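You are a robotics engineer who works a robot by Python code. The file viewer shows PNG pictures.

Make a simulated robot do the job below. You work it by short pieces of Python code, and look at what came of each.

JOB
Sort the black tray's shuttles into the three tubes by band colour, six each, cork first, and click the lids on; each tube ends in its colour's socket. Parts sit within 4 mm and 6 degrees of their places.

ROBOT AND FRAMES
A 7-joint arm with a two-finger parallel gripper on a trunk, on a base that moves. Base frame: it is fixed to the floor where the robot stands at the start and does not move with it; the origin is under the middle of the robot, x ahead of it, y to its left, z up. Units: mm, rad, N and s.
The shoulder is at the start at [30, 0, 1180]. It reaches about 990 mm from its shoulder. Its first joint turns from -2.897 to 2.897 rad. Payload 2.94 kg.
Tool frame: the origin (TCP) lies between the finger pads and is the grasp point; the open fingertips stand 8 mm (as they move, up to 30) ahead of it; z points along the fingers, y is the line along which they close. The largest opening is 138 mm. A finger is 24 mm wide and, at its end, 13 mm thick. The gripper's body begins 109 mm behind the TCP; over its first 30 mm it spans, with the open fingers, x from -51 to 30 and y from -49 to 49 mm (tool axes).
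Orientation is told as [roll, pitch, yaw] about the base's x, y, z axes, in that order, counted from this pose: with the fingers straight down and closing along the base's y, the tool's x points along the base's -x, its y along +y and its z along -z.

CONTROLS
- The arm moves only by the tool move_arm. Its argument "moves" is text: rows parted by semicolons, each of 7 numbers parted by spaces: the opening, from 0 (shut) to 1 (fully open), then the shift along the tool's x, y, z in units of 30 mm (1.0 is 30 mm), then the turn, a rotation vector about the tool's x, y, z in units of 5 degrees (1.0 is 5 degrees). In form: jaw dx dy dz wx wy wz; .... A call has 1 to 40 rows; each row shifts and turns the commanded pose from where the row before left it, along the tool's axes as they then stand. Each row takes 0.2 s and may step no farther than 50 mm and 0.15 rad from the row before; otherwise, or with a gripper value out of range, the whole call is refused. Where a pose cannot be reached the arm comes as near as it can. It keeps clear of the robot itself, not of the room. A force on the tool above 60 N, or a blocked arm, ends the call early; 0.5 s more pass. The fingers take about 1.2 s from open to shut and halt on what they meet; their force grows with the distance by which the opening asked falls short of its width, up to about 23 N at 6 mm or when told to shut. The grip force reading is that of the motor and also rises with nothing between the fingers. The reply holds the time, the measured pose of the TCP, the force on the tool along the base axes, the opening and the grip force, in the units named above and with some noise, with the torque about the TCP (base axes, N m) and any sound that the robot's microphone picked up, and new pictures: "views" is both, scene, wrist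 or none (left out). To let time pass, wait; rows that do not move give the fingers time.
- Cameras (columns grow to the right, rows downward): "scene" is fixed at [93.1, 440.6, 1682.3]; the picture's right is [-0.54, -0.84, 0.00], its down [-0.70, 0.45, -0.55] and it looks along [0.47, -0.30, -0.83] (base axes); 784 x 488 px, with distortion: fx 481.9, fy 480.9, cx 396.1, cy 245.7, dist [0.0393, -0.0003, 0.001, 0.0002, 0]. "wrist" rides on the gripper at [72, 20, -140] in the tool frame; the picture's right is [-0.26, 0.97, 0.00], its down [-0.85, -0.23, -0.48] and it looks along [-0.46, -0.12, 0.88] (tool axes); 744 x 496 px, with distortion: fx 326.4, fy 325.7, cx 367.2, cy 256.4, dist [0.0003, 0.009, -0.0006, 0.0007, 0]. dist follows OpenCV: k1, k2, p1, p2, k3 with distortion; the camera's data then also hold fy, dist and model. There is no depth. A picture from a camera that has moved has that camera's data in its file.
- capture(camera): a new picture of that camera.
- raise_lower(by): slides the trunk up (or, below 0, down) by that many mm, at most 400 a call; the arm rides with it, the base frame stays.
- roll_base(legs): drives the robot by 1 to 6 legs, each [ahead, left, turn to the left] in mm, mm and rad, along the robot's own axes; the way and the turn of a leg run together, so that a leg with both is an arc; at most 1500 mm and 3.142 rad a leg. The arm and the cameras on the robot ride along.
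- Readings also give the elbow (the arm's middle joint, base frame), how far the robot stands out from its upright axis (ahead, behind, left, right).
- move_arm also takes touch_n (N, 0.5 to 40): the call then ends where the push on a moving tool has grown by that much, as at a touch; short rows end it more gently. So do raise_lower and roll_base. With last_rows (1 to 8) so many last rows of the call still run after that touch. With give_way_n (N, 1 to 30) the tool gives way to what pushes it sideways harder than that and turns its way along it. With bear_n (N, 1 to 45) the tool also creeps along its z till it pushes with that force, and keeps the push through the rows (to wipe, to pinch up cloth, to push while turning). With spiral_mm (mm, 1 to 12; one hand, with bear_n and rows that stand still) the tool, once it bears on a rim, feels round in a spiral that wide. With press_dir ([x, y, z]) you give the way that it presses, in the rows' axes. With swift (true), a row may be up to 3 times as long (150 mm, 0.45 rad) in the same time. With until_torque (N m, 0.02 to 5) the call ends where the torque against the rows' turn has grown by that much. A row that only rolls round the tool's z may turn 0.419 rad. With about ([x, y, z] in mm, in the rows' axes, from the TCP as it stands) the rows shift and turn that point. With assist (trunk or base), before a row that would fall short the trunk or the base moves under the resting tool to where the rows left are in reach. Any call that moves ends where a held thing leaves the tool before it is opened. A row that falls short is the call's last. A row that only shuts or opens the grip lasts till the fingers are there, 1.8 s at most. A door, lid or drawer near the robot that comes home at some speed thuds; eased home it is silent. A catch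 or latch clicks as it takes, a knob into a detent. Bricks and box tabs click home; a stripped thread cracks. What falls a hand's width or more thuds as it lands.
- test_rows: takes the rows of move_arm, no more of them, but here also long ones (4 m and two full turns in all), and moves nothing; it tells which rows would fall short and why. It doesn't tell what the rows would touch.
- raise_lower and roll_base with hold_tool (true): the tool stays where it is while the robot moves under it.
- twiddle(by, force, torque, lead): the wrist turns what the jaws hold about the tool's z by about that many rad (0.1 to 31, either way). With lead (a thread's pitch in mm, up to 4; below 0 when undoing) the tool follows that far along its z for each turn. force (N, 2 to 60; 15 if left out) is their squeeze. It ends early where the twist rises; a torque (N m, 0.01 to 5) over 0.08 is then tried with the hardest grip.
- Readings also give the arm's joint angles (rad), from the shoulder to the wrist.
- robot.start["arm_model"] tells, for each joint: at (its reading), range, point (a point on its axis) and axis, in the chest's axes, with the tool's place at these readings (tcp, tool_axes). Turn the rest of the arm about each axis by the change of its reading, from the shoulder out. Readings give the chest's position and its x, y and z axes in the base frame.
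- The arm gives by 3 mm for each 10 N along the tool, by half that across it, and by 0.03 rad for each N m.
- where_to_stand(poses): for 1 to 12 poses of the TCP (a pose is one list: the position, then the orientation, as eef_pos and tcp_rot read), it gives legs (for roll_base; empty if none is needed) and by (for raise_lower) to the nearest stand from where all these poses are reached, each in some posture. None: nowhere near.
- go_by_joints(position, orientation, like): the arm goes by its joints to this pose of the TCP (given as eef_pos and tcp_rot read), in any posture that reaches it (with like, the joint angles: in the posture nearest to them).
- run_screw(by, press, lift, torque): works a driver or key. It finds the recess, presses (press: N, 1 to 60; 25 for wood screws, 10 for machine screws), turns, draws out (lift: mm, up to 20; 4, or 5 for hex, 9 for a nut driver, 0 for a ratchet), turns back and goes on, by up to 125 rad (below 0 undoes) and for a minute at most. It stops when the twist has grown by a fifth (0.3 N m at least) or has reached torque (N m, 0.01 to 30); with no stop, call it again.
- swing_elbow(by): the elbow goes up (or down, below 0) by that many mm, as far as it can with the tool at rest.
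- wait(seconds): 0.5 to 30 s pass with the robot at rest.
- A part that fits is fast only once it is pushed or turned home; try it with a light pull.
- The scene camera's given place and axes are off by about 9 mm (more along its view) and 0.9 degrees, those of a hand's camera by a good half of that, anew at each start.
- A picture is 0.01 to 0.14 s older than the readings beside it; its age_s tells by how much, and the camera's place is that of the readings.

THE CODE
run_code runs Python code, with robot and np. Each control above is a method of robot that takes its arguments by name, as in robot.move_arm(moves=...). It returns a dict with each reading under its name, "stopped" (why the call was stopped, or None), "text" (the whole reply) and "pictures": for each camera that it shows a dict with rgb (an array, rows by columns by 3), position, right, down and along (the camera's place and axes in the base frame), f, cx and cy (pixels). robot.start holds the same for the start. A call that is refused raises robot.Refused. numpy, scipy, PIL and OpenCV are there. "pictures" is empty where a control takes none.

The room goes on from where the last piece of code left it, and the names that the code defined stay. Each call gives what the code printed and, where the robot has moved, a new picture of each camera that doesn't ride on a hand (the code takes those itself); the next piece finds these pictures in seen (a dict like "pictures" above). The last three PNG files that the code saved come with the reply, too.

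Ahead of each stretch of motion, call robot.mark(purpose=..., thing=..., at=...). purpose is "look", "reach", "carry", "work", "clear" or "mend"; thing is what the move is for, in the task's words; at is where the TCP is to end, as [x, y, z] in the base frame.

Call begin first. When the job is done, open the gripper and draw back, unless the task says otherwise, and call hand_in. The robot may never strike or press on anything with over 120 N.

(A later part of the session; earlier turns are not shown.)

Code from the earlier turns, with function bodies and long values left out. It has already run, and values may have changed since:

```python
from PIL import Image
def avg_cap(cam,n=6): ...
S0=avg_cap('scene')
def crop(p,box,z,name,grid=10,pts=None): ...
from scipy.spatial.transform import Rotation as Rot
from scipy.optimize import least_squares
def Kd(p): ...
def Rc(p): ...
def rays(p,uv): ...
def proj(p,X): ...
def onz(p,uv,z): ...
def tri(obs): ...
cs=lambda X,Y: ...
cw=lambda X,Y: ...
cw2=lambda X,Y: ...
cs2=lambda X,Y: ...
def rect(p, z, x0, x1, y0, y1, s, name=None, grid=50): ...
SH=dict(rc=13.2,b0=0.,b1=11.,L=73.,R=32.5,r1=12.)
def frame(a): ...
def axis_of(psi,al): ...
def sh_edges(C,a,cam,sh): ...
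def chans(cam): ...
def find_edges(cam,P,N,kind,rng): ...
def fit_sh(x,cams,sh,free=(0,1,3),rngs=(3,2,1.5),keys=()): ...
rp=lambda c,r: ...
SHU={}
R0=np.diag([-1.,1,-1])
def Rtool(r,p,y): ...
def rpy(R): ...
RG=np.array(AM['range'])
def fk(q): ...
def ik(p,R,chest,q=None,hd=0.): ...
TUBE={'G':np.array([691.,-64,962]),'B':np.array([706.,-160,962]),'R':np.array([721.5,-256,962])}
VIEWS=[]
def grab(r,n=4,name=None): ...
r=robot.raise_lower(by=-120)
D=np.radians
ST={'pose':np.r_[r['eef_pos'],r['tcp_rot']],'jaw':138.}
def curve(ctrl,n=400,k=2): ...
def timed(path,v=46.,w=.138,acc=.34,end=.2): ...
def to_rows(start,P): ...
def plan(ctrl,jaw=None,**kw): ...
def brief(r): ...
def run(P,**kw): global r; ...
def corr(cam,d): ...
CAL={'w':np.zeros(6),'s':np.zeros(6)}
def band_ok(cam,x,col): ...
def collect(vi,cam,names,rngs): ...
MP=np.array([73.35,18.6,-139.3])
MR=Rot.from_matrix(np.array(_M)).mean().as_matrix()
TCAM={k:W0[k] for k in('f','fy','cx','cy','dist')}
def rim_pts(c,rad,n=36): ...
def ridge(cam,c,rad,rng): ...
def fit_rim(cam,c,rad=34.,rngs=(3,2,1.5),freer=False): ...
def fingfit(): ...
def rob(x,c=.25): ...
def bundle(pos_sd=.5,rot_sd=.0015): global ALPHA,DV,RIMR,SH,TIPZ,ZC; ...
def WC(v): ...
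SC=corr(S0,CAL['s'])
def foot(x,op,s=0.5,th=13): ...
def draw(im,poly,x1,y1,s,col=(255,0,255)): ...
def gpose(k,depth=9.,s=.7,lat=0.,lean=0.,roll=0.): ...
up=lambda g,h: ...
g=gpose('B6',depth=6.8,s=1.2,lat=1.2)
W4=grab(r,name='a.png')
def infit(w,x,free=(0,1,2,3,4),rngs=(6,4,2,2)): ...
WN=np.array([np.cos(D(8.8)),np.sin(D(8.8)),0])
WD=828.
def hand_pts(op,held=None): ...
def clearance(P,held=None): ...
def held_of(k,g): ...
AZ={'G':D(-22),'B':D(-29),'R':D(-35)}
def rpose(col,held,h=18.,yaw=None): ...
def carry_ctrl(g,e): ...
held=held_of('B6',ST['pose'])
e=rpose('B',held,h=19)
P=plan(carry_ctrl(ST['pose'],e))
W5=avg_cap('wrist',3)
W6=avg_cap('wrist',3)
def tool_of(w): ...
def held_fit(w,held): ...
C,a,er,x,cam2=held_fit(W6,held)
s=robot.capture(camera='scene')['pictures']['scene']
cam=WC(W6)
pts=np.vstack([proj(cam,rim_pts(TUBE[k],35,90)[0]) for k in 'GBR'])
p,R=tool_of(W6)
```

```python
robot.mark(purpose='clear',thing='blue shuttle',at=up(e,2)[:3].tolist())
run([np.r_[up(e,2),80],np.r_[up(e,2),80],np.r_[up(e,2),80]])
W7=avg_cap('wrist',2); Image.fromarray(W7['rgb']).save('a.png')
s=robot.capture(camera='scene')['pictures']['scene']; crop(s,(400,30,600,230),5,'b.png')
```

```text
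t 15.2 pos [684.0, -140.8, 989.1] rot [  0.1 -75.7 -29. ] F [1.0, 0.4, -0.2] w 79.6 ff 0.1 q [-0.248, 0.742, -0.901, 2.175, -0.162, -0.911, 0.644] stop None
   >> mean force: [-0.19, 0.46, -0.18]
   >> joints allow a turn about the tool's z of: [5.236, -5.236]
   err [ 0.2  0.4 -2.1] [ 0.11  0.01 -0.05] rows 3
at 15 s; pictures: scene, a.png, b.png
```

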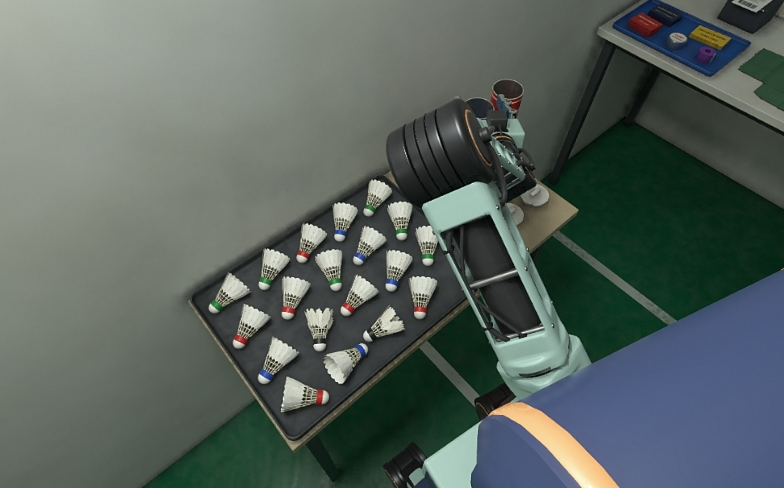

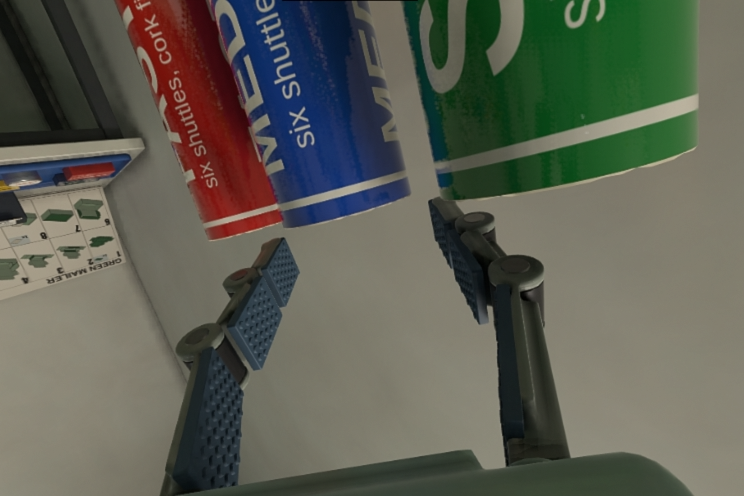

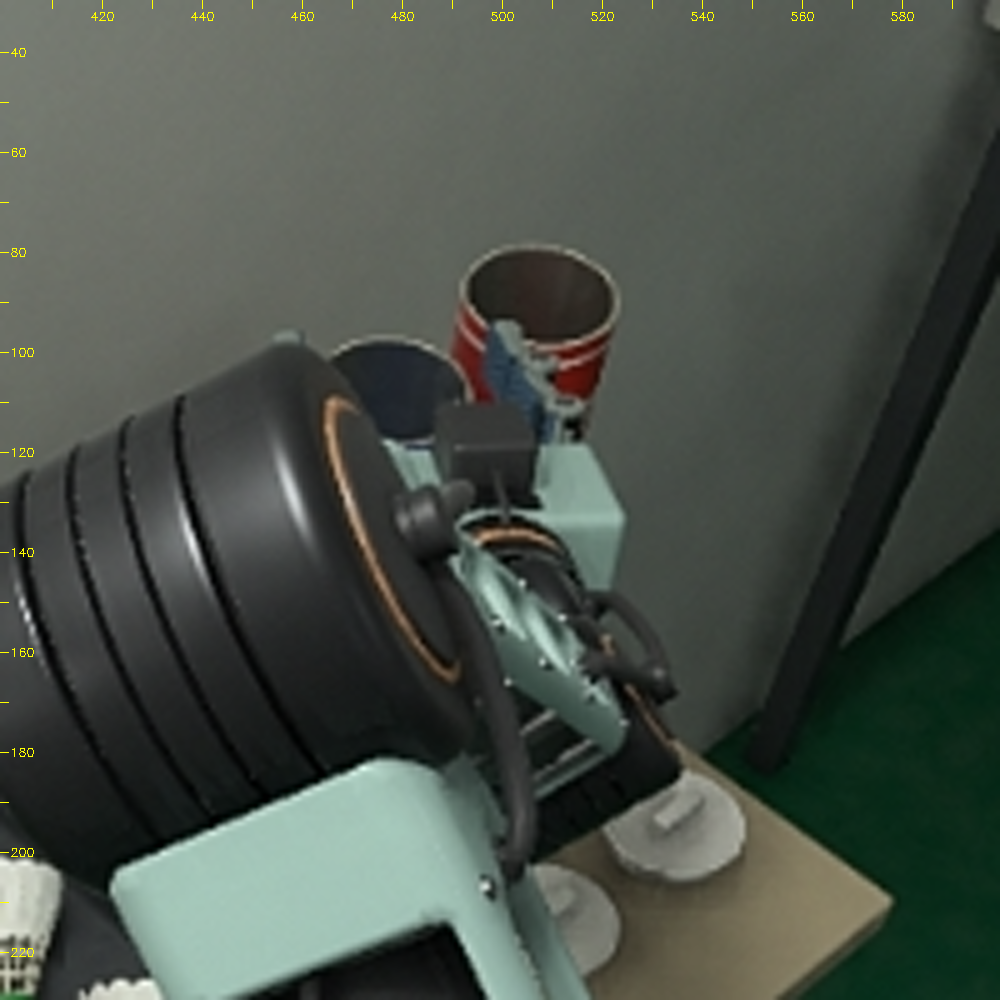

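```python
print(r['elbow'])
for k in('K1','K2'):
    x=SHU[k].copy(); x[:3]=onz(SC,proj(S0,x[:3]),ZC)[0]; x[4]=ALPHA; SHU[k]=x
LEFT=set(SHU)-{'B6'}; DONE={'B':['B6'],'G':[],'R':[]}
def sh_dist(X,x):
    a=axis_of(*x[3:]); d=X-x[:3]; s=d@a; rr=np.linalg.norm(d-np.outer(s,a),axis=1)
    prof=np.where(s<12,13.2,12+(np.clip(s,12,73)-12)*21/61)
    return np.where(s<0,np.linalg.norm(d,axis=1)-13.2,np.where(s>73,np.hypot(s-73,np.maximum(rr-33,0)),(rr-prof)*np.where(s<12,1,.945)))
def finger_cloud(op):
    P=[]
    for sg in(-1,1):
        for z in np.arange(30,-70,-4.):
            th=np.interp(-z,[-30,-10,0,12,30,45,70],[13,14,22,24,22,34,34]); hw=12 if z>2 else 16
            for xx in np.linspace(-hw,hw,5):
                for yy in(0,th/2,th): P.append([xx,sg*(op/2+yy),z])
    return np.array(P)
def nb_clear(k,poses,left):
    out={}
    for q in poses:
        X=finger_cloud(q[6])@Rtool(*q[3:6]).T+q[:3]
        for j in left:
            if j!=k: out[j]=min(out.get(j,1e9),sh_dist(X,SHU[j]).min())
    j=min(out,key=out.get); return j,round(out[j],1)
ORDER='R6 B5 R5 B3 R4 B4 G6 R2 R3 G4 B2 G5 G1 G2 R1 B1 G3'.split()
left=set(LEFT)
for k in ORDER:
    g=gpose(k); ps=[np.r_[up(g,h),40] for h in range(0,70,5)]
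    X=hand_pts(40)@Rtool(*g[3:6]).T+g[:3]
    print(k,nb_clear(k,ps,left),'wall',round((WD-X@WN).min()),'tube',round(np.linalg.norm(X[:,:2]-TUBE['G'][:2],axis=1).min()-35)); left.discard(k)
def reach_ctrl(g,op,stop=0):
    e=ST['pose']; c=carry_ctrl(g,e)[:-1][::-1]
    c[-1]=up(g,95)
    jaws=[ST['jaw'],ST['jaw']*.7+op*.3,op,op]
    return [np.r_[q,j] for q,j in zip(c,jaws)]+[np.r_[up(g,50),op],np.r_[up(g,stop),op]]
g=gpose('R6',depth=7.2,s=1.2,lat=1.2); P=plan(reach_ctrl(g,37,stop=7)); print(P.round(2)); print(clearance(P),nb_clear('R6',P,LEFT)); print(robot.test_rows(moves=to_rows(ST['pose'],P))['text'])
```

```text
[368.6, 213.6, 1310.3]
R6 ('K2', np.float64(3.9)) wall 288 tube 238
B5 ('K2', np.float64(10.0)) wall 290 tube 312
R5 ('B3', np.float64(51.0)) wall 296 tube 461
B3 ('R2', np.float64(43.2)) wall 198 tube 496
R4 ('K1', np.float64(5.4)) wall 192 tube 291
B4 ('K2', np.float64(36.6)) wall 198 tube 189
G6 ('G5', np.float64(45.8)) wall 202 tube 104
R2 ('G1', np.float64(48.9)) wall 98 tube 475
R3 ('K1', np.float64(-2.2)) wall 104 tube 358
G4 ('B2', np.float64(33.5)) wall 119 tube 242
B2 ('B1', np.float64(28.4)) wall 104 tube 172
G5 ('G3', np.float64(58.7)) wall 110 tube 41
G1 ('G2', np.float64(79.2)) wall 5 tube 484
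G2 ('R1', np.float64(64.1)) wall 12 tube 362
R1 ('B1', np.float64(60.0)) wall 10 tube 261
B1 ('G3', np.float64(57.9)) wall 16 tube 161
G3 ('K2', np.float64(232.4)) wall 7 tube 72
[[ 677.29 -137.63 1004.26    0.     -1.31   -0.51   79.48]
 [ 654.29 -124.88 1018.57    0.     -1.26   -0.51   76.12]
 [ 617.41 -100.59 1021.33    0.     -1.15   -0.51   69.38]
 [ 589.95  -70.33 1013.31    0.     -1.02   -0.52   62.57]
 [ 568.35  -39.65 1001.87    0.     -0.88   -0.53   56.22]
 [ 549.53   -8.8   988.67    0.     -0.75   -0.54   50.14]
 [ 531.39   21.82  973.2     0.     -0.62   -0.55   44.85]
 [ 513.54   51.95  954.74    0.     -0.48   -0.58   40.7 ]
 [ 496.09   81.39  932.69    0.     -0.35   -0.61   37.96]
 [ 479.24  109.83  906.25    0.     -0.23   -0.64   37.  ]
 [ 463.01  137.23  875.42    0.     -0.1    -0.69   37.  ]
 [ 450.22  158.81  838.88    0.     -0.     -0.72   37.  ]
 [ 449.65  159.76  799.71    0.      0.     -0.73   37.  ]
 [ 449.65  159.76  775.61    0.      0.     -0.73   37.  ]
 [ 449.65  159.76  766.68    0.      0.     -0.73   37.  ]]
{'wall': 120.0, 'tube': 10.4, 'z': 736.7} ('K2', np.float64(6.5))
every row is in reach
at 15 s; pictures: scene
```

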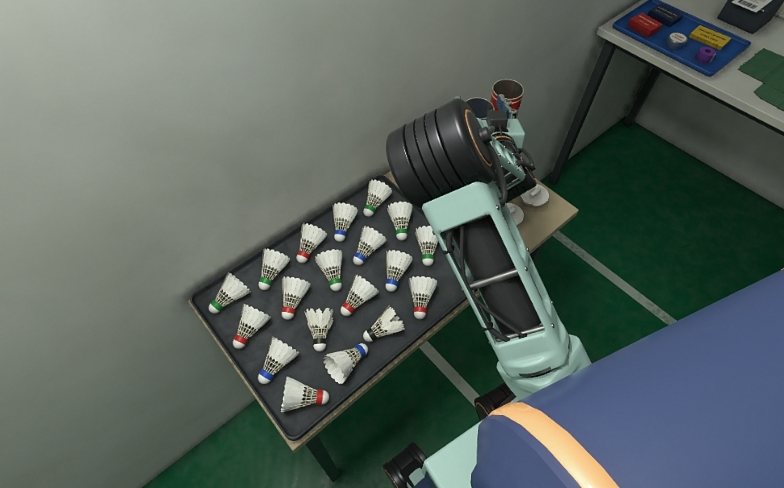

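```python
def look(k,name='a.png',n=2):
    w=avg_cap('wrist',n); cam=WC(w); x,_,e,ob=fit_sh(SHU[k],[cam],SH,rngs=(5,3,2))
    print('look',k,(x[:2]-SHU[k][:2]).round(1),round(np.degrees(x[3]-SHU[k][3]),1),'rms',round(e,2),'n',(ob[0][2]>0).sum())
    if name: Image.fromarray(w['rgb']).save(name)
    return w,x,e
P=plan(reach_ctrl(g,37,stop=24))
robot.mark(purpose='reach',thing='red shuttle',at=g[:3].tolist())
run(P); print(r['elbow'])
w,x,er=look('R6'); VIEWS.append(w)
```

```text
t 18.7 pos [449.5, 159.1, 782.7] rot [ -0.1   0.3 -41.5] F [0.0, 0.6, 0.1] w 36.7 ff 0.1 q [-0.562, 0.546, -0.686, 2.346, 0.78, 0.487, -0.04] stop None
   >> joints allow a turn about the tool's z of: [3.491, -4.712]
   err [-0.2 -0.7 -1. ] [-0.06  0.29  0.01] rows 15
[300.7, 266.9, 1357.7]
look R6 [-0.5 -0.1] 2.2 rms 0.35 n 47
at 19 s; pictures: scene, a.png
```

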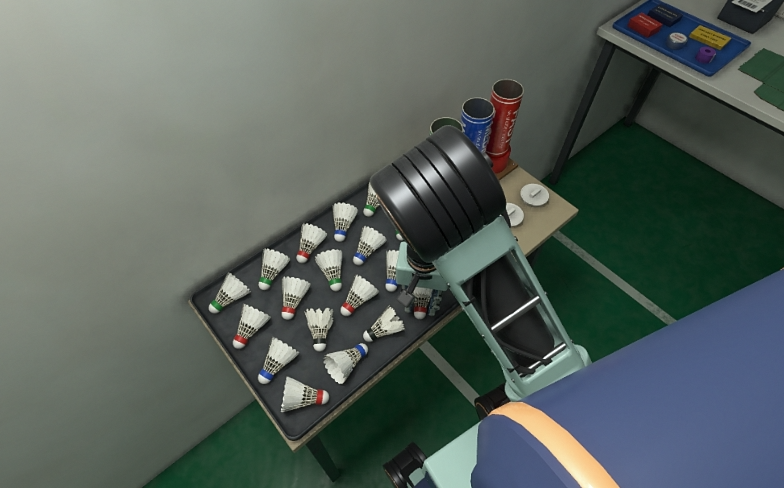

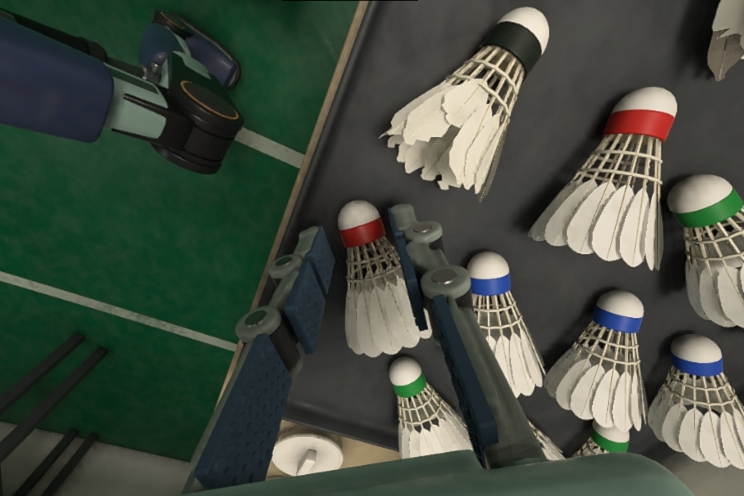

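```python
NAME={'R':'red','G':'green','B':'blue'}
def grip(k):
    global held
    held=held_of(k,ST['pose'])
    run([np.r_[ST['pose'],19]])
    assert 24.5<r['gripper_width']<28 and r['finger_force']>10, 'grip'
def carry(k,ctrl=None,h=22,yaw=None):
    global e
    col=k[0]; e=rpose(col,held,h=h,yaw=yaw)
    P=plan((ctrl or carry_ctrl)(ST['pose'],e)); c=clearance(P,held); t=robot.test_rows(moves=to_rows(ST['pose'],P))['text']; print(c,t)
    assert c['tube']>5 and c['wall']>15 and t.startswith('every row')
    robot.mark(purpose='carry',thing=f'{NAME[col]} shuttle to the {NAME[col]} tube',at=e[:3].round(1).tolist())
    run(P); assert not r['stopped']
    w=avg_cap('wrist',2); C,a,er,x,_=held_fit(w,held); p,R=tool_of(w)
    off=p+R@C-TUBE[col]; tilt=np.degrees(np.arccos((R@a)[2])); print('over tube',off.round(1),'tilt',round(tilt,1),'rms',round(er,2),'elbow',r['elbow'])
    Image.fromarray(w['rgb']).save('b.png'); return off,tilt,er
def release(k):
    robot.mark(purpose='clear',thing=f'{NAME[k[0]]} shuttle',at=ST['pose'][:3].round(1).tolist())
    run([np.r_[ST['pose'],78]]); LEFT.discard(k); DONE[k[0]].append(k)
    w=avg_cap('wrist',1); Image.fromarray(w['rgb']).save('c.png'); return w
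run(plan([np.r_[g,37]],v=5,acc=1,end=.5),touch_n=4); assert not r['stopped']
grip('R6'); carry('R6')
```

```text
t 20.3 pos [448.7, 159.1, 758.7] rot [  0.1   0.2 -41.5] F [0.7, -0.8, 0.6] w 36.7 ff 0.1 q [-0.478, 0.602, -0.586, 2.342, 0.869, 0.422, -0.119] stop None
   >> joints allow a turn about the tool's z of: [3.491, -4.712]
   err [-1.  -0.7 -1. ] [0.06 0.23 0.01] rows 6
t 21.5 pos [448.5, 159.1, 758.7] rot [  0.1   0.2 -41.5] F [-1.3, -0.7, -0.2] w 25.6 ff 22.0 q [-0.476, 0.602, -0.585, 2.342, 0.869, 0.422, -0.12] stop None
   >> mean force: [-0.07, 0.07, -0.16]
   >> joints allow a turn about the tool's z of: [3.491, -4.712]
   err [-1.2 -0.7 -1. ] [0.06 0.23 0.01] rows 1
{'wall': 122.9, 'tube': 9.0, 'z': 724.2} every row is in reach
t 25.2 pos [703.2, -234.3, 992.6] rot [ -0.4 -75.9 -34.6] F [-0.9, 0.0, 0.5] w 25.6 ff 22.4 q [0.223, 0.674, -0.478, 1.948, -0.096, -0.759, 0.351] stop None
   >> joints allow a turn about the tool's z of: [5.236, -5.236]
   err [ 2.3  0.7 -0.6] [-0.4  -0.22  0.39] rows 16
over tube [-4.8  8.  20.8] tilt 6.1 rms 0.23 elbow [350.4, 104.8, 1322.4]
at 25 s; pictures: scene, b.png
```

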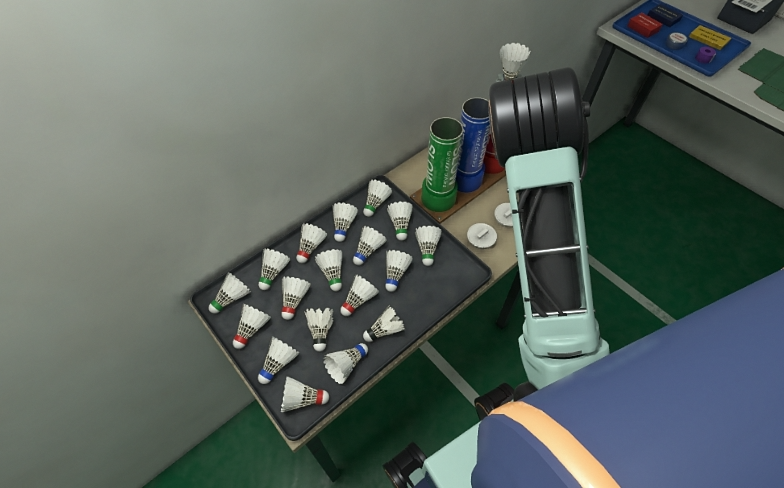

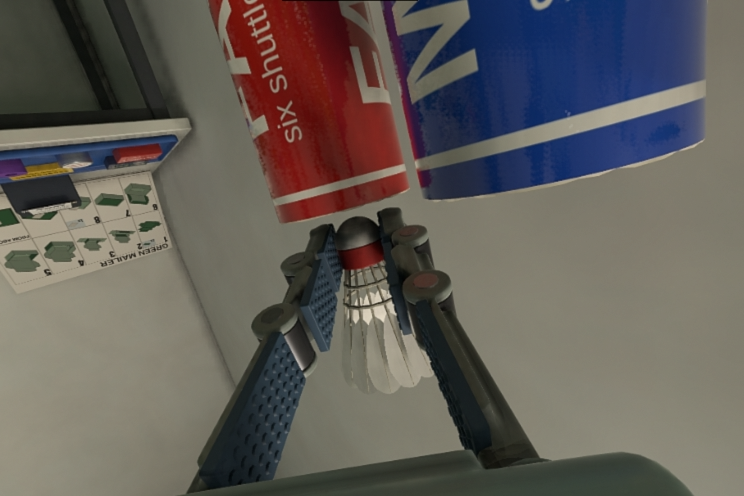

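```python
def held_fit(w,held):
    p,R=tool_of(w); cam=WC(w); cam2=dict(cam); M=R0@R.T; cam2['position']=M@(cam['position']-p)
    for k in('right','down','along'): cam2[k]=M@cam[k]
    a2=R0@held[1]; x=np.r_[R0@held[0],np.arctan2(a2[1],a2[0]),np.arcsin(a2[2])]
    x,_,e,ob=fit_sh(x,[cam2],SH,free=(0,3,4),rngs=(5,3,2))
    return R0.T@x[:3],R0.T@axis_of(*x[3:]),e,x,cam2
w=avg_cap('wrist',3); cam=WC(w); C,a,er,x,cam2=held_fit(w,held); p,R=tool_of(w)
print(held[0].round(1),C.round(1),np.degrees(x[3:]).round(1),er,(p+R@C-TUBE['R']).round(1))
pts=np.vstack([proj(cam,rim_pts(TUBE[k],35,90)[0]) for k in 'BR']+[proj(cam2,sh_edges(x[:3],axis_of(*x[3:]),cam2,SH)[0])])
crop(w,(230,130,560,400),4,'a.png',pts=pts)
```

```text
[ 1.2  0.  23.1] [ 0.3  0.  23.1] [ 2.1 13.5] 0.33367622320253015 [ 2.4  1.9 23.7]
at 25 s; pictures: a.png
```

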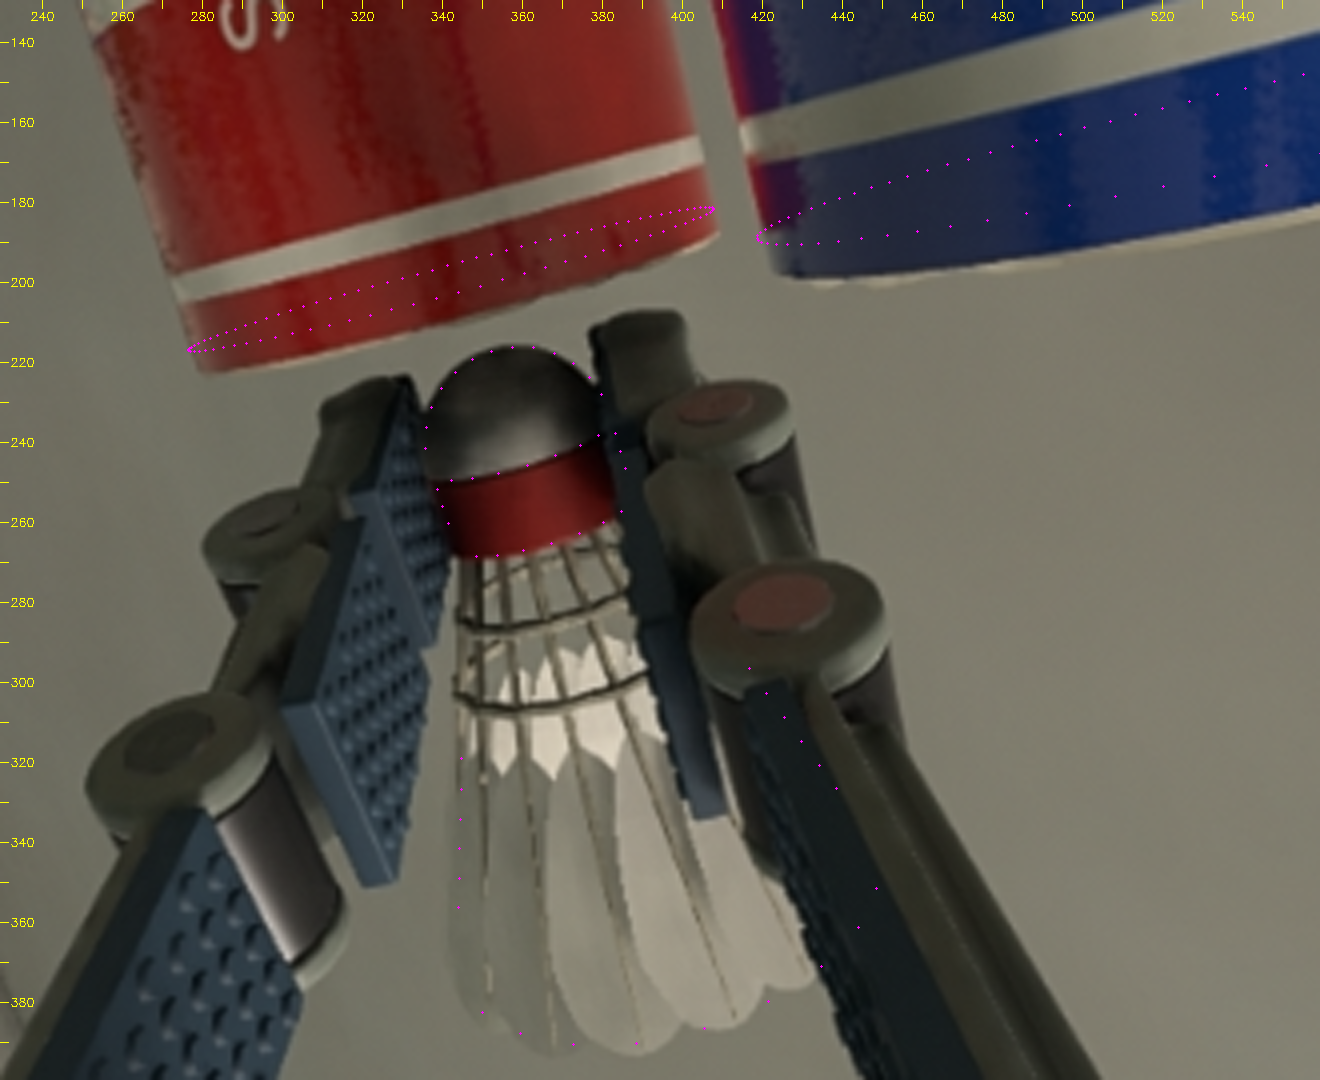

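```python
release('R6')
for k in TUBE: TUBE[k][2]=967.
def reach(k,g,op,stop=0,ctrl=None):
    P=plan((ctrl or reach_ctrl)(g,op,stop)); c=clearance(P); nb=nb_clear(k,P[-6:],LEFT); t=robot.test_rows(moves=to_rows(ST['pose'],P))['text']; print(k,c,nb,t)
    assert c['tube']>3 and c['wall']>15 and t.startswith('every row') and nb[1]>2
    robot.mark(purpose='reach',thing=f'{NAME[k[0]]} shuttle',at=g[:3].round(1).tolist())
    run(P); assert not r['stopped']; print('elbow',r['elbow'])
g=gpose('B5'); reach('B5',g,40,stop=30); w,x,er=look('B5'); VIEWS.append(w)
```

```text
t 26.2 pos [702.9, -234.0, 992.4] rot [ -0.4 -75.7 -34.4] F [0.2, -0.9, -0.2] w 77.7 ff 0.0 q [0.222, 0.674, -0.478, 1.95, -0.096, -0.759, 0.353] stop None
   >> mean force: [-0.23, -0.11, -0.03]
   >> joints allow a turn about the tool's z of: [5.236, -5.236]
   err [ 2.   1.  -0.8] [-0.4  -0.05  0.57] rows 1
B5 {'wall': 115.5, 'tube': 9.2, 'z': 757.8} ('K2', np.float64(18.2)) every row is in reach
t 32.1 pos [444.8, 306.1, 785.2] rot [  0.2  -0.1 100.1] F [-0.2, -0.6, 0.1] w 40.4 ff 0.1 q [-0.784, 0.51, -0.463, 2.285, -2.613, -0.45, 1.285] stop None
   >> joints allow a turn about the tool's z of: [2.269, -4.363]
   err [ 2.4 -0.7 -2.6] [ 0.23 -0.06  0.08] rows 26
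elbow [266.6, 307.2, 1358.2]
look B5 [-2.6 -0. ] -1.0 rms 0.28 n 44
at 32 s; pictures: scene, c.png, a.png
```

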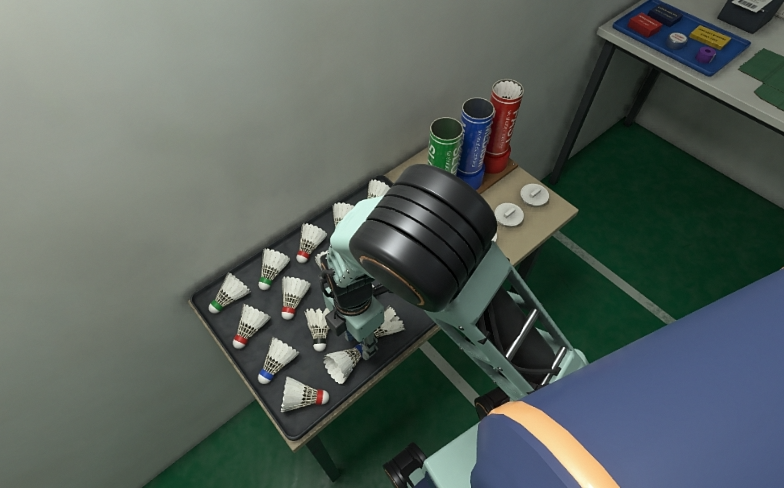

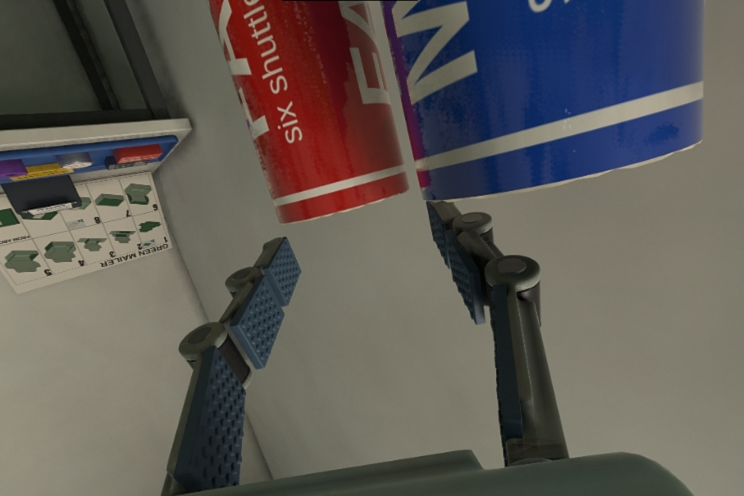

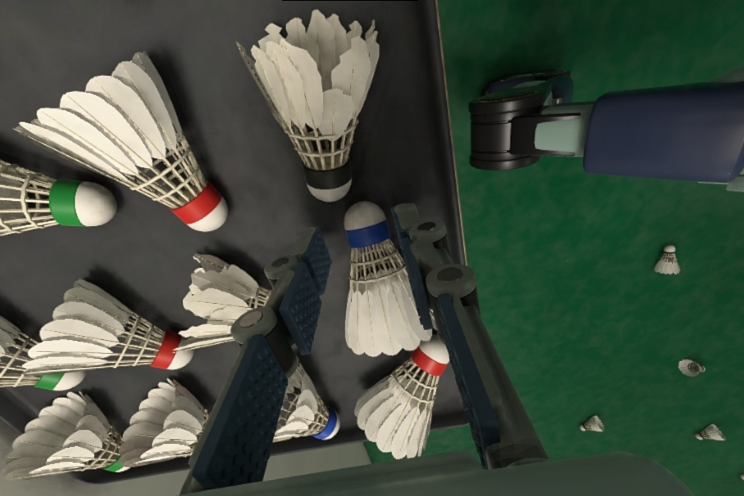

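```python
s=avg_cap('scene',8); crop(s,(420,65,535,150),11,'a.png',grid=0)
```

```text
at 32 s; pictures: a.png
```

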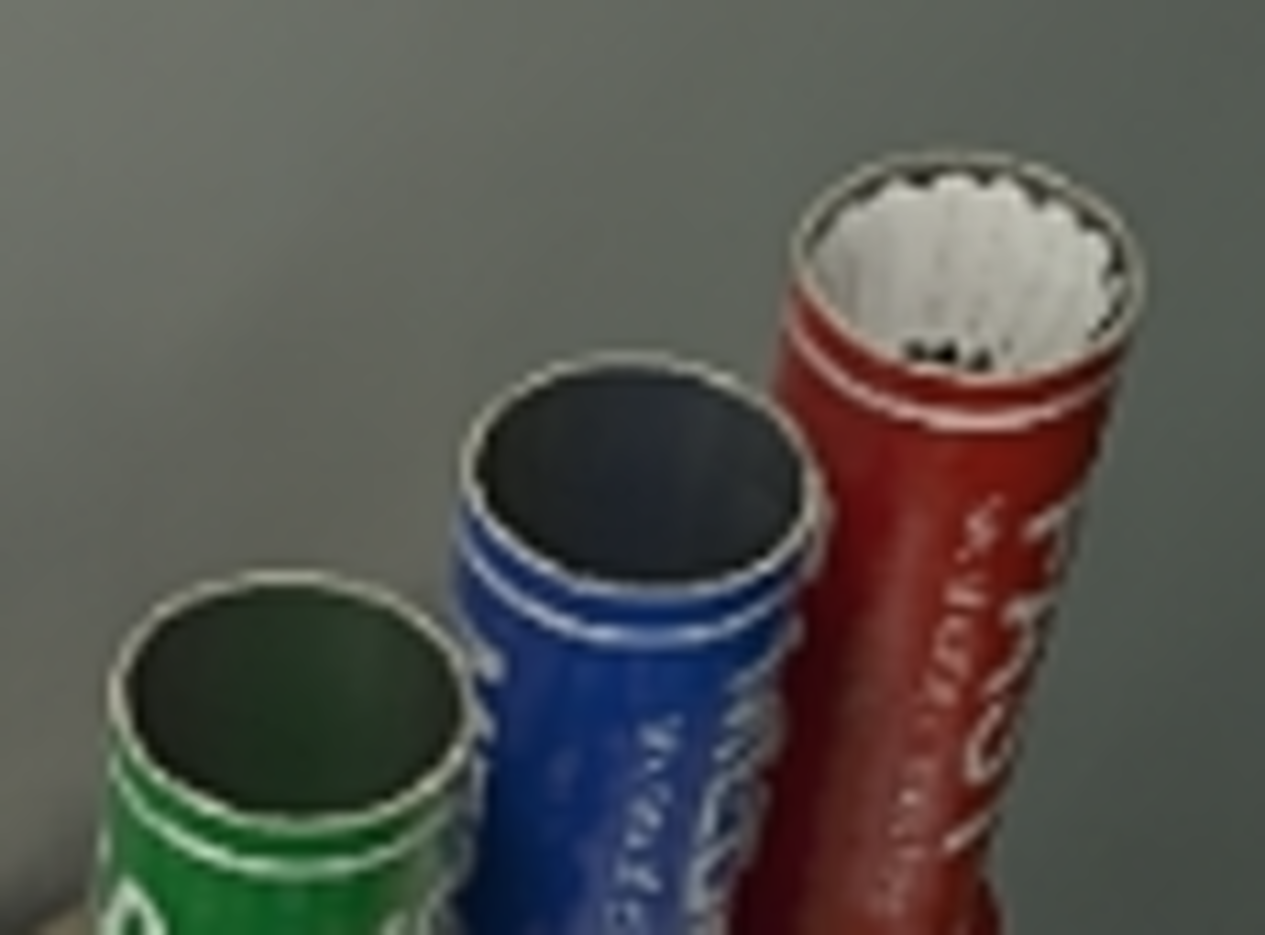

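```python
def locate(w,verbose=True):
    cam=WC(w); chans(w); cam['ch']=w['ch']; ob=[]
    for k in sorted(LEFT):
        x=SHU[k]
        if k[0]=='K' or not band_ok(cam,x,k[0]): continue
        y,_,e,o=fit_sh(x,[cam],SH,rngs=(7,4,2)); q,n,wt=o[0]; kind=sh_edges(y[:3],axis_of(*y[3:]),cam,SH)[2]
        if e<.75 and (wt[kind==0]>0).sum()>=10: ob.append((k,q,n,wt*np.where(kind>=4,.4,1)))
    def res(z):
        c=corr(cam,z); return np.r_[np.concatenate([rob(((proj(c,sh_edges(SHU[k][:3],axis_of(*SHU[k][3:]),c,SH)[0])-q)*n).sum(1)*wt*.4) for k,q,n,wt in ob]),z[:3]/3*.5,z[3:]/.004*.5]
    o=least_squares(res,np.zeros(6),x_scale='jac'); c=corr(cam,o.x)
    t=corr(TCAM,CAL['w']); R=Rc(c)@Rc(t).T; p=c['position']-R@t['position']
    p0,R_=tool_of(w)
    if verbose: print('locate',[b[0] for b in ob],'true-read',(p-p0).round(1),np.degrees(Rot.from_matrix(R@R_.T).as_rotvec()).round(2),'true-cmd',(p-ST['pose'][:3]).round(1),'rms',np.sqrt(np.mean(o.fun**2)).round(2))
    return p,R
p,R=locate(VIEWS[-1]); LEFT.add('R6'); locate(VIEWS[-2]); LEFT.add('B6'); locate(W4); LEFT-= {'R6','B6'}
```

```text
locate ['B3', 'B5', 'G4', 'R4'] true-read [ 2.7 -0.1 -0.1] [-0.24  0.01 -0.14] true-cmd [ 2.9 -1.  -2.7] rms 0.15
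locate ['B1', 'B2', 'B4', 'G4', 'G6', 'R4', 'R6'] true-read [ 0.6 -0.4 -1.1] [ 0.1  -0.02 -0.09] true-cmd [   7.5 -148.3   -4.9] rms 0.14
locate ['B4', 'B6', 'G3', 'G5', 'R6'] true-read [-0.   0.2 -0.2] [-0.06  0.02 -0.13] true-cmd [  17.4 -245.9  -28.3] rms 0.16
at 32 s; pictures: none, as the robot has not moved
```

```python
def descend(k,g,op,w,touch=None):
    global GT
    p,R=locate(w); off=(p-ST['pose'][:3])*.65+(np.array(r['eef_pos'])-ST['pose'][:3])*.35
    assert np.abs(off).max()<6
    gc=g.copy(); gc[:3]-=off; h=ST['pose'][2]-gc[2]
    ctrl=[np.r_[up(gc,h*.75),op],np.r_[gc,op]]
    if touch: run(plan(ctrl,v=5,acc=1,end=.5),touch_n=touch)
    else: run(plan(ctrl,v=20,acc=.5,end=.25))
    GT=g.copy(); assert not r['stopped']
def grip(k):
    global held
    held=held_of(k,GT)
    run([np.r_[ST['pose'],19]])
    assert 24.5<r['gripper_width']<28 and r['finger_force']>10, 'grip'
def carry(k,ctrl=None,h=19.5,yaw=None):
    global e
    col=k[0]; e=rpose(col,held,h=h,yaw=yaw)
    P=plan((ctrl or carry_ctrl)(ST['pose'],e)); c=clearance(P,held); t=robot.test_rows(moves=to_rows(ST['pose'],P))['text']; print(c,t)
    assert c['tube']>4 and c['wall']>15 and t.startswith('every row')
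    robot.mark(purpose='carry',thing=f'{NAME[col]} shuttle to the {NAME[col]} tube',at=e[:3].round(1).tolist())
    run(P); assert not r['stopped']
    w=avg_cap('wrist',2); C,a,er,x,_=held_fit(w,held); p=np.array(r['eef_pos']); R=Rtool(*r['tcp_rot'])
    off=p+R@C-TUBE[col]; tilt=np.degrees(np.arccos((R@a)[2])); print('over tube',off.round(1),'tilt',round(tilt,1),'rms',round(er,2),'elbow',r['elbow'])
    Image.fromarray(w['rgb']).save('b.png'); return off,tilt,er
descend('B5',g,40,w); grip('B5'); off,tilt,er=carry('B5')
```

```text
locate ['B3', 'B5', 'G4', 'R4'] true-read [ 2.7 -0.1 -0.1] [-0.24  0.01 -0.14] true-cmd [ 2.9 -1.  -2.7] rms 0.15
t 33.2 pos [439.3, 308.4, 757.7] rot [  0.1  -0.1 100.1] F [0.2, 0.3, 0.6] w 40.4 ff 0.1 q [-0.768, 0.581, -0.436, 2.292, -2.478, -0.391, 1.168] stop None
   >> joints allow a turn about the tool's z of: [2.269, -4.538]
   err [-0.4  0.6 -2.7] [ 0.11 -0.06  0.08] rows 3
t 33.7 pos [439.2, 308.5, 757.7] rot [  0.1  -0.1 100.1] F [0.2, 0.2, 0.8] w 25.3 ff 14.1 q [-0.768, 0.581, -0.436, 2.292, -2.478, -0.391, 1.168] stop None
   >> mean force: [-0.01, 0.13, 0.05]
   >> joints allow a turn about the tool's z of: [2.269, -4.538]
   err [-0.5  0.7 -2.7] [ 0.11 -0.06  0.08] rows 1
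{'wall': 123.8, 'tube': 6.3, 'z': 726.9} every row is in reach
t 39.5 pos [686.8, -141.9, 991.3] rot [ -1.2 -75.6 -27.8] F [0.3, 0.2, 1.4] w 25.3 ff 22.1 q [-1.574, -1.459, -1.632, 2.166, -2.857, 1.087, 1.562] stop None
   >> joints allow a turn about the tool's z of: [1.396, -4.538]
   err [ 0.4  0.8 -1.1] [-1.2   0.07  1.15] rows 24
over tube [ 0.4  0.7 18.5] tilt 3.4 rms 0.17 elbow [148.0, -181.8, 1096.1]
at 40 s; pictures: scene, b.png
```

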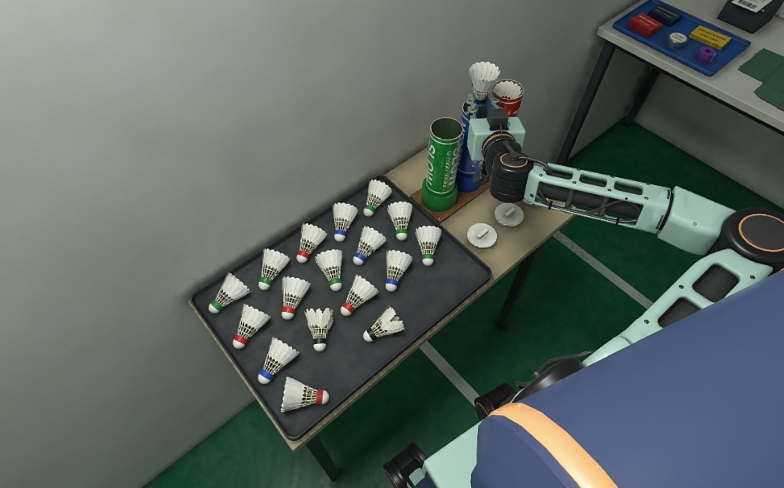

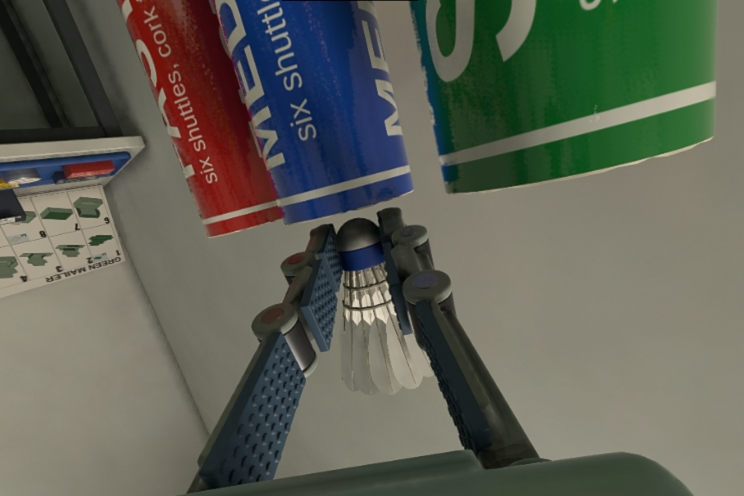

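```python
release('B5')
g=gpose('R5',depth=6.5,s=1.5,lat=-1.5); P=plan(reach_ctrl(g,36,24))
t=robot.test_rows(moves=to_rows(ST['pose'],P)); print(t); print(r.keys())
s=avg_cap('scene',4); crop(s,(420,65,535,150),8,'a.png',grid=0)
```

```text
t 40.5 pos [686.7, -142.0, 991.3] rot [ -1.3 -75.7 -27.7] F [0.0, -0.6, -0.3] w 78.3 ff 0.2 q [-1.574, -1.457, -1.632, 2.168, -2.857, 1.087, 1.564] stop None
   >> mean force: [0.04, 0.25, 0.2]
   >> joints allow a turn about the tool's z of: [1.396, -4.538]
   err [ 0.3  0.7 -1.1] [-1.26  0.01  1.33] rows 1
{'stopped': None, 'text': 'every row is in reach', 'every row is in reach': '', 'pictures': {}}
dict_keys(['stopped', 'text', 'time', 'eef_pos', 'tcp_rot', 'wrist_force', 'mean force', 'ft_torque', 'gripper_width', 'finger_force', 'joint angles', 'elbow', "joints allow a turn about the tool's z of", 'trunk travel left (down, up)', 'robot x, y, heading', 'stands out', 'chest position', 'chest axes', 'pictures'])
at 41 s; pictures: scene, c.png, a.png
```

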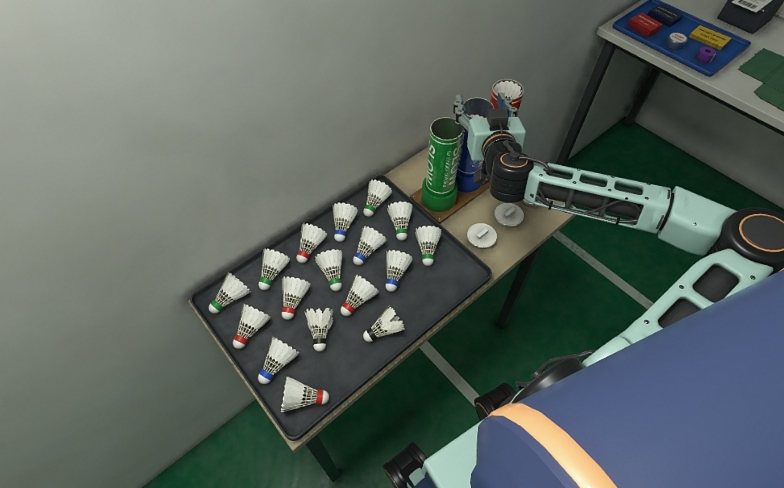

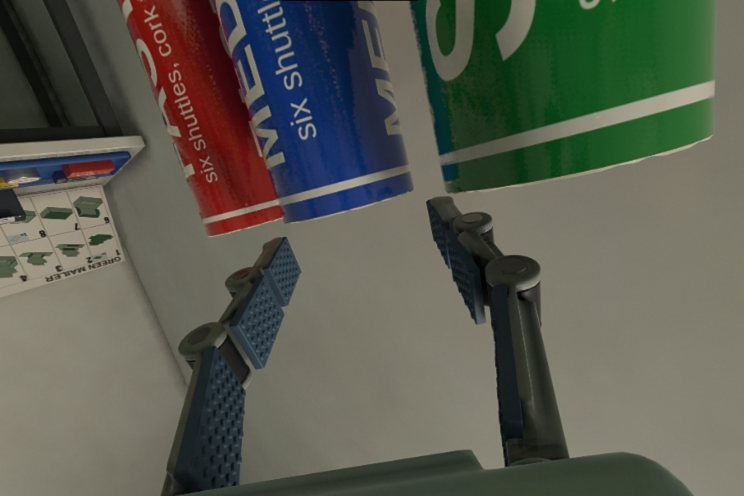

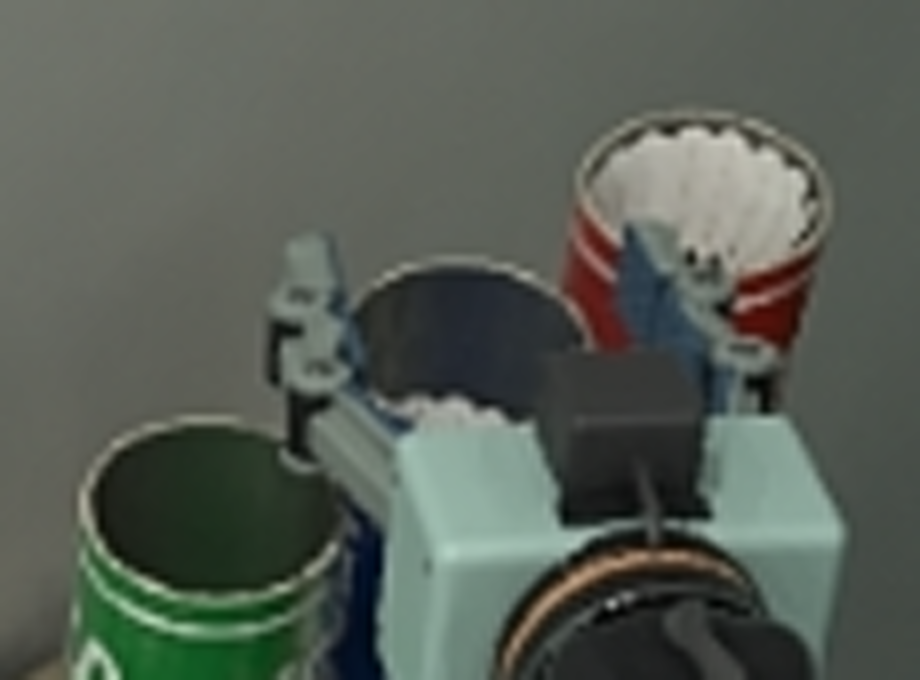

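```python
CH=np.array(r['chest position']); qn=np.array(r['joint angles'])
def ik_min(p,R,q):
    q=q.copy(); p=p-CH
    for it in range(60):
        t,Rq,P,A=fk(q); e=np.r_[(p-t)/300,Rot.from_matrix(R@Rq.T).as_rotvec()]
        J=np.r_[np.cross(A,t-P).T/300,A.T]; free=np.ones(7,bool)
        for _ in range(3):
            Jf=J*free; dq=Jf.T@np.linalg.solve(Jf@Jf.T+1e-4*np.eye(6),e); bad=((q+dq<RG[:,0])|(q+dq>RG[:,1]))&free
            if not bad.any(): break
            free&=~bad
        dq*=min(1,.2/max(1e-9,np.abs(dq).max())); q=np.clip(q+dq,RG[:,0],RG[:,1])
        if np.abs(dq).max()<2e-4: break
    return q
def jpath(qa,qb,n=14,show=True):
    P=[]
    for f in np.linspace(0,1,n):
        t,R,pts,_=fk(qa+(qb-qa)*f); P.append(np.r_[t+CH,rpy(R),78])
        if show: print((t+CH).round(),R[:,2].round(2),'elbow',(pts[3]+CH).round(),'wrist',(pts[5]+CH).round())
    return np.array(P)
e0=ST['pose']; u=np.array([np.cos(e0[5]),np.sin(e0[5]),0])
ret=np.r_[e0[:3]-u*110+[0,0,30],0,D(-58),e0[5]]
q=qn
for pz in plan([np.r_[e0[:3]-u*15+[0,0,30],e0[3:]],ret]): q=ik_min(pz[:3],Rtool(*pz[3:6]),q)
print(q.round(2))
hv=up(g,130); qb,er=ik(hv[:3],Rtool(*hv[3:]),CH); print(qb.round(2),er)
print(clearance(jpath(q,qb)))
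```

```text
[-1.4  -1.21 -1.36  2.36 -2.18  1.15  1.43]
[-0.69  0.24  0.    2.17 -0.    0.73 -0.3 ] 3.490443601375249e-06
[ 590.  -89. 1022.] [ 0.74 -0.41 -0.53] elbow [  88. -159. 1192.] wrist [ 388.   23. 1166.]
[ 579.  -80. 1060.] [ 0.73 -0.41 -0.54] elbow [  73. -139. 1232.] wrist [ 380.   32. 1208.]
[ 568.  -60. 1092.] [ 0.72 -0.4  -0.56] elbow [  61. -114. 1269.] wrist [ 372.   50. 1244.]
[ 559.  -31. 1116.] [ 0.71 -0.39 -0.58] elbow [  53.  -85. 1302.] wrist [ 365.   75. 1275.]
[ 551.    7. 1132.] [ 0.7  -0.37 -0.61] elbow [  49.  -52. 1333.] wrist [ 361.  107. 1298.]
[ 544.   50. 1137.] [ 0.68 -0.34 -0.65] elbow [  49.  -16. 1359.] wrist [ 359.  143. 1313.]
[ 538.   98. 1131.] [ 0.65 -0.31 -0.69] elbow [  54.   21. 1381.] wrist [ 361.  182. 1320.]
[ 530.  148. 1116.] [ 0.61 -0.28 -0.75] elbow [  64.   59. 1398.] wrist [ 365.  222. 1319.]
[ 520.  197. 1090.] [ 0.55 -0.24 -0.8 ] elbow [  78.   97. 1410.] wrist [ 371.  262. 1308.]
[ 506.  246. 1056.] [ 0.47 -0.2  -0.86] elbow [  96.  134. 1418.] wrist [ 378.  300. 1290.]
[ 488.  293. 1017.] [ 0.37 -0.16 -0.91] elbow [ 119.  168. 1420.] wrist [ 386.  336. 1266.]
[464. 337. 974.] [ 0.26 -0.11 -0.96] elbow [ 144.  200. 1418.] wrist [ 393.  367. 1235.]
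[436. 379. 931.] [ 0.14 -0.06 -0.99] elbow [ 173.  228. 1412.] wrist [ 399.  395. 1200.]
[402. 418. 890.] [-0.  0. -1.] elbow [ 203.  252. 1400.] wrist [ 402.  418. 1162.]
{'wall': 118.0, 'tube': 8.5, 'z': 865.2}
at 41 s; pictures: none, as the robot has not moved
```

```python
def track(q,P,sub=2,start=None,k=0.,qr=None):
    Q=[]
    for i,pz in enumerate(P):
        prev=P[i-1] if i else start
        for f in np.arange(1,sub+1)/sub:
            m=prev[:6]+(pz[:6]-prev[:6])*f
            if k:
                t,Rq,Pp,A=fk(q); J=np.r_[np.cross(A,t-Pp).T/300,A.T]; n=np.linalg.svd(J)[2][-1]; q=q+n*(n@(qr-q))*k
            q=ik_min(m[:3],Rtool(*m[3:6]),q)
        Q.append(q)
    return np.array(Q)
keep=dict(ST)
def regen(kind,k,col_prev=None,**kw):
    g=gpose(k); h=held_of(k,g)
    if kind=='c': ST['pose']=g; ST['jaw']=19; P=plan(carry_ctrl(g,rpose(k[0],h)))
    else: ST['pose']=rpose(col_prev,h); ST['jaw']=78; P=plan(reach_ctrl(g,40,25))
    s=ST['pose'].copy(); ST.update(keep); return s,P
cases=[(regen('c','B6'),[0.326,0.545,0.003,2.255,-0.009,0.342,0.311],[-0.244,0.75,-0.899,2.175,-0.159,-0.92,0.646]),
(regen('r','R6','B'),[-0.248,0.742,-0.901,2.175,-0.162,-0.911,0.644],[-0.562,0.546,-0.686,2.346,0.78,0.487,-0.04]),
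(regen('c','R6'),[-0.476,0.602,-0.585,2.342,0.869,0.422,-0.12],[0.223,0.674,-0.478,1.948,-0.096,-0.759,0.351]),
(regen('r','B5','R'),[0.222,0.674,-0.478,1.95,-0.096,-0.759,0.353],[-0.784,0.51,-0.463,2.285,-2.613,-0.45,1.285]),
(regen('c','B5'),[-0.768,0.581,-0.436,2.292,-2.478,-0.391,1.168],[-1.574,-1.459,-1.632,2.166,-2.857,1.087,1.562])]
for (s,P),qa,qe in cases:
    Q=track(np.array(qa),P,start=s); print('sim',Q[-1].round(2),'obs',qe,'min q2',Q[:,1].min().round(2))
print(Q.round(2))
```

```text
sim [ 1.56  1.46  1.51  2.16 -2.86  1.09  1.57] obs [-0.244, 0.75, -0.899, 2.175, -0.159, -0.92, 0.646] min q2 0.02
sim [-0.54  0.53 -0.66  2.35  0.76  0.47 -0.02] obs [-0.562, 0.546, -0.686, 2.346, 0.78, 0.487, -0.04] min q2 0.14
sim [ 0.27  0.66 -0.41  1.94 -0.09 -0.75  0.31] obs [0.223, 0.674, -0.478, 1.948, -0.096, -0.759, 0.351] min q2 0.16
sim [-0.67  0.49 -0.33  2.29 -2.76 -0.42  1.42] obs [-0.784, 0.51, -0.463, 2.285, -2.613, -0.45, 1.285] min q2 -0.03
sim [-1.58 -1.46 -1.63  2.16 -2.86  1.09  1.57] obs [-1.574, -1.459, -1.632, 2.166, -2.857, 1.087, 1.562] min q2 -1.46
[[-0.81  0.54 -0.49  2.29 -2.52 -0.43  1.21]
 [-0.84  0.47 -0.57  2.29 -2.56 -0.51  1.28]
 [-0.85  0.41 -0.64  2.3  -2.57 -0.57  1.36]
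 [-0.84  0.36 -0.7   2.3  -2.57 -0.61  1.43]
 [-0.83  0.31 -0.75  2.31 -2.56 -0.63  1.5 ]
 [-0.82  0.27 -0.79  2.32 -2.55 -0.64  1.58]
 [-0.82  0.23 -0.84  2.33 -2.54 -0.63  1.65]
 [-0.82  0.19 -0.88  2.35 -2.54 -0.61  1.74]
 [-0.83  0.14 -0.93  2.36 -2.55 -0.59  1.84]
 [-0.85  0.09 -0.97  2.38 -2.58 -0.55  1.95]
 [-0.86  0.03 -1.    2.39 -2.63 -0.49  2.08]
 [-0.85 -0.03 -1.02  2.41 -2.7  -0.43  2.23]
 [-0.81 -0.09 -1.    2.42 -2.79 -0.36  2.39]
 [-0.74 -0.12 -0.95  2.44 -2.86 -0.29  2.53]
 [-0.62 -0.13 -0.88  2.45 -2.85 -0.21  2.59]
 [-0.61 -0.13 -0.9   2.45 -2.83 -0.11  2.62]
 [-0.78 -0.14 -1.11  2.46 -2.75  0.01  2.57]
 [-1.08 -0.18 -1.45  2.45 -2.78  0.16  2.6 ]
 [-1.36 -0.23 -1.75  2.43 -2.8   0.33  2.61]
 [-1.55 -0.34 -1.94  2.38 -2.77  0.51  2.55]
 [-1.68 -0.49 -2.05  2.31 -2.8   0.71  2.49]
 [-1.71 -0.73 -2.03  2.23 -2.85  0.86  2.34]
 [-1.62 -1.11 -1.82  2.18 -2.86  0.99  1.95]
 [-1.58 -1.46 -1.63  2.16 -2.86  1.09  1.57]]
at 41 s; pictures: none, as the robot has not moved
```

```python
robot.mark(purpose='clear',thing='blue tube',at=ret[:3].round(1).tolist())
P=plan([np.r_[e0[:3]-u*15+[0,0,30],e0[3:],78],np.r_[ret,38]]); print(clearance(P)); run(P)
qn=np.array(r['joint angles']); hv=up(g,95); qb,er=ik(hv[:3],Rtool(*hv[3:]),CH); qb[2]=-.25; qb=ik_min(hv[:3],Rtool(*hv[3:]),qb); print(qb.round(2))
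c=clearance(jpath(qn,qb,show=False)); print(c); assert c['tube']>25 and c['z']>820
robot.mark(purpose='reach',thing='red shuttle',at=g[:3].round(1).tolist())
r=robot.go_by_joints(position=hv[:3].tolist(),orientation=hv[3:].tolist(),like=qb.tolist()); brief(r); ST['pose']=hv.copy()
w,x,er=look('R5'); VIEWS.append(w); locate(w)
```

```text
{'wall': 118.0, 'tube': 8.5, 'z': 926.4}
t 42.1 pos [592.2, -89.4, 1019.2] rot [  0. -58. -29.] F [0.3, -0.4, 0.7] w 38.0 ff 0.0 q [-1.374, -1.023, -1.447, 2.361, -2.185, 0.984, 1.576] stop None
   >> joints allow a turn about the tool's z of: [1.745, -5.76]
   err [ 2.  -0.1 -3.2] [ 0.   -0.04  0.01] rows 5
[-0.79  0.32 -0.11  2.2   0.06  0.63 -0.36]
{'wall': 203.1, 'tube': 36.8, 'z': 830.2}
t 46.0 pos [401.8, 419.0, 855.3] rot [-0.3  0.1 57.1] F [-0.3, 0.1, -0.4] w 38.0 ff 0.0 q [-0.75, 0.319, -0.058, 2.197, 0.023, 0.627, -0.318] stop None
look R5 [-2.3  0.6] -1.5 rms 0.17 n 45
locate ['B3', 'G2', 'G4', 'R1', 'R2', 'R3', 'R4', 'R5'] true-read [ 2.2 -0.5  0.2] [-0.15  0.04 -0.14] true-cmd [0.6 0.4 0.1] rms 0.1
at 46 s; pictures: scene, a.png
```

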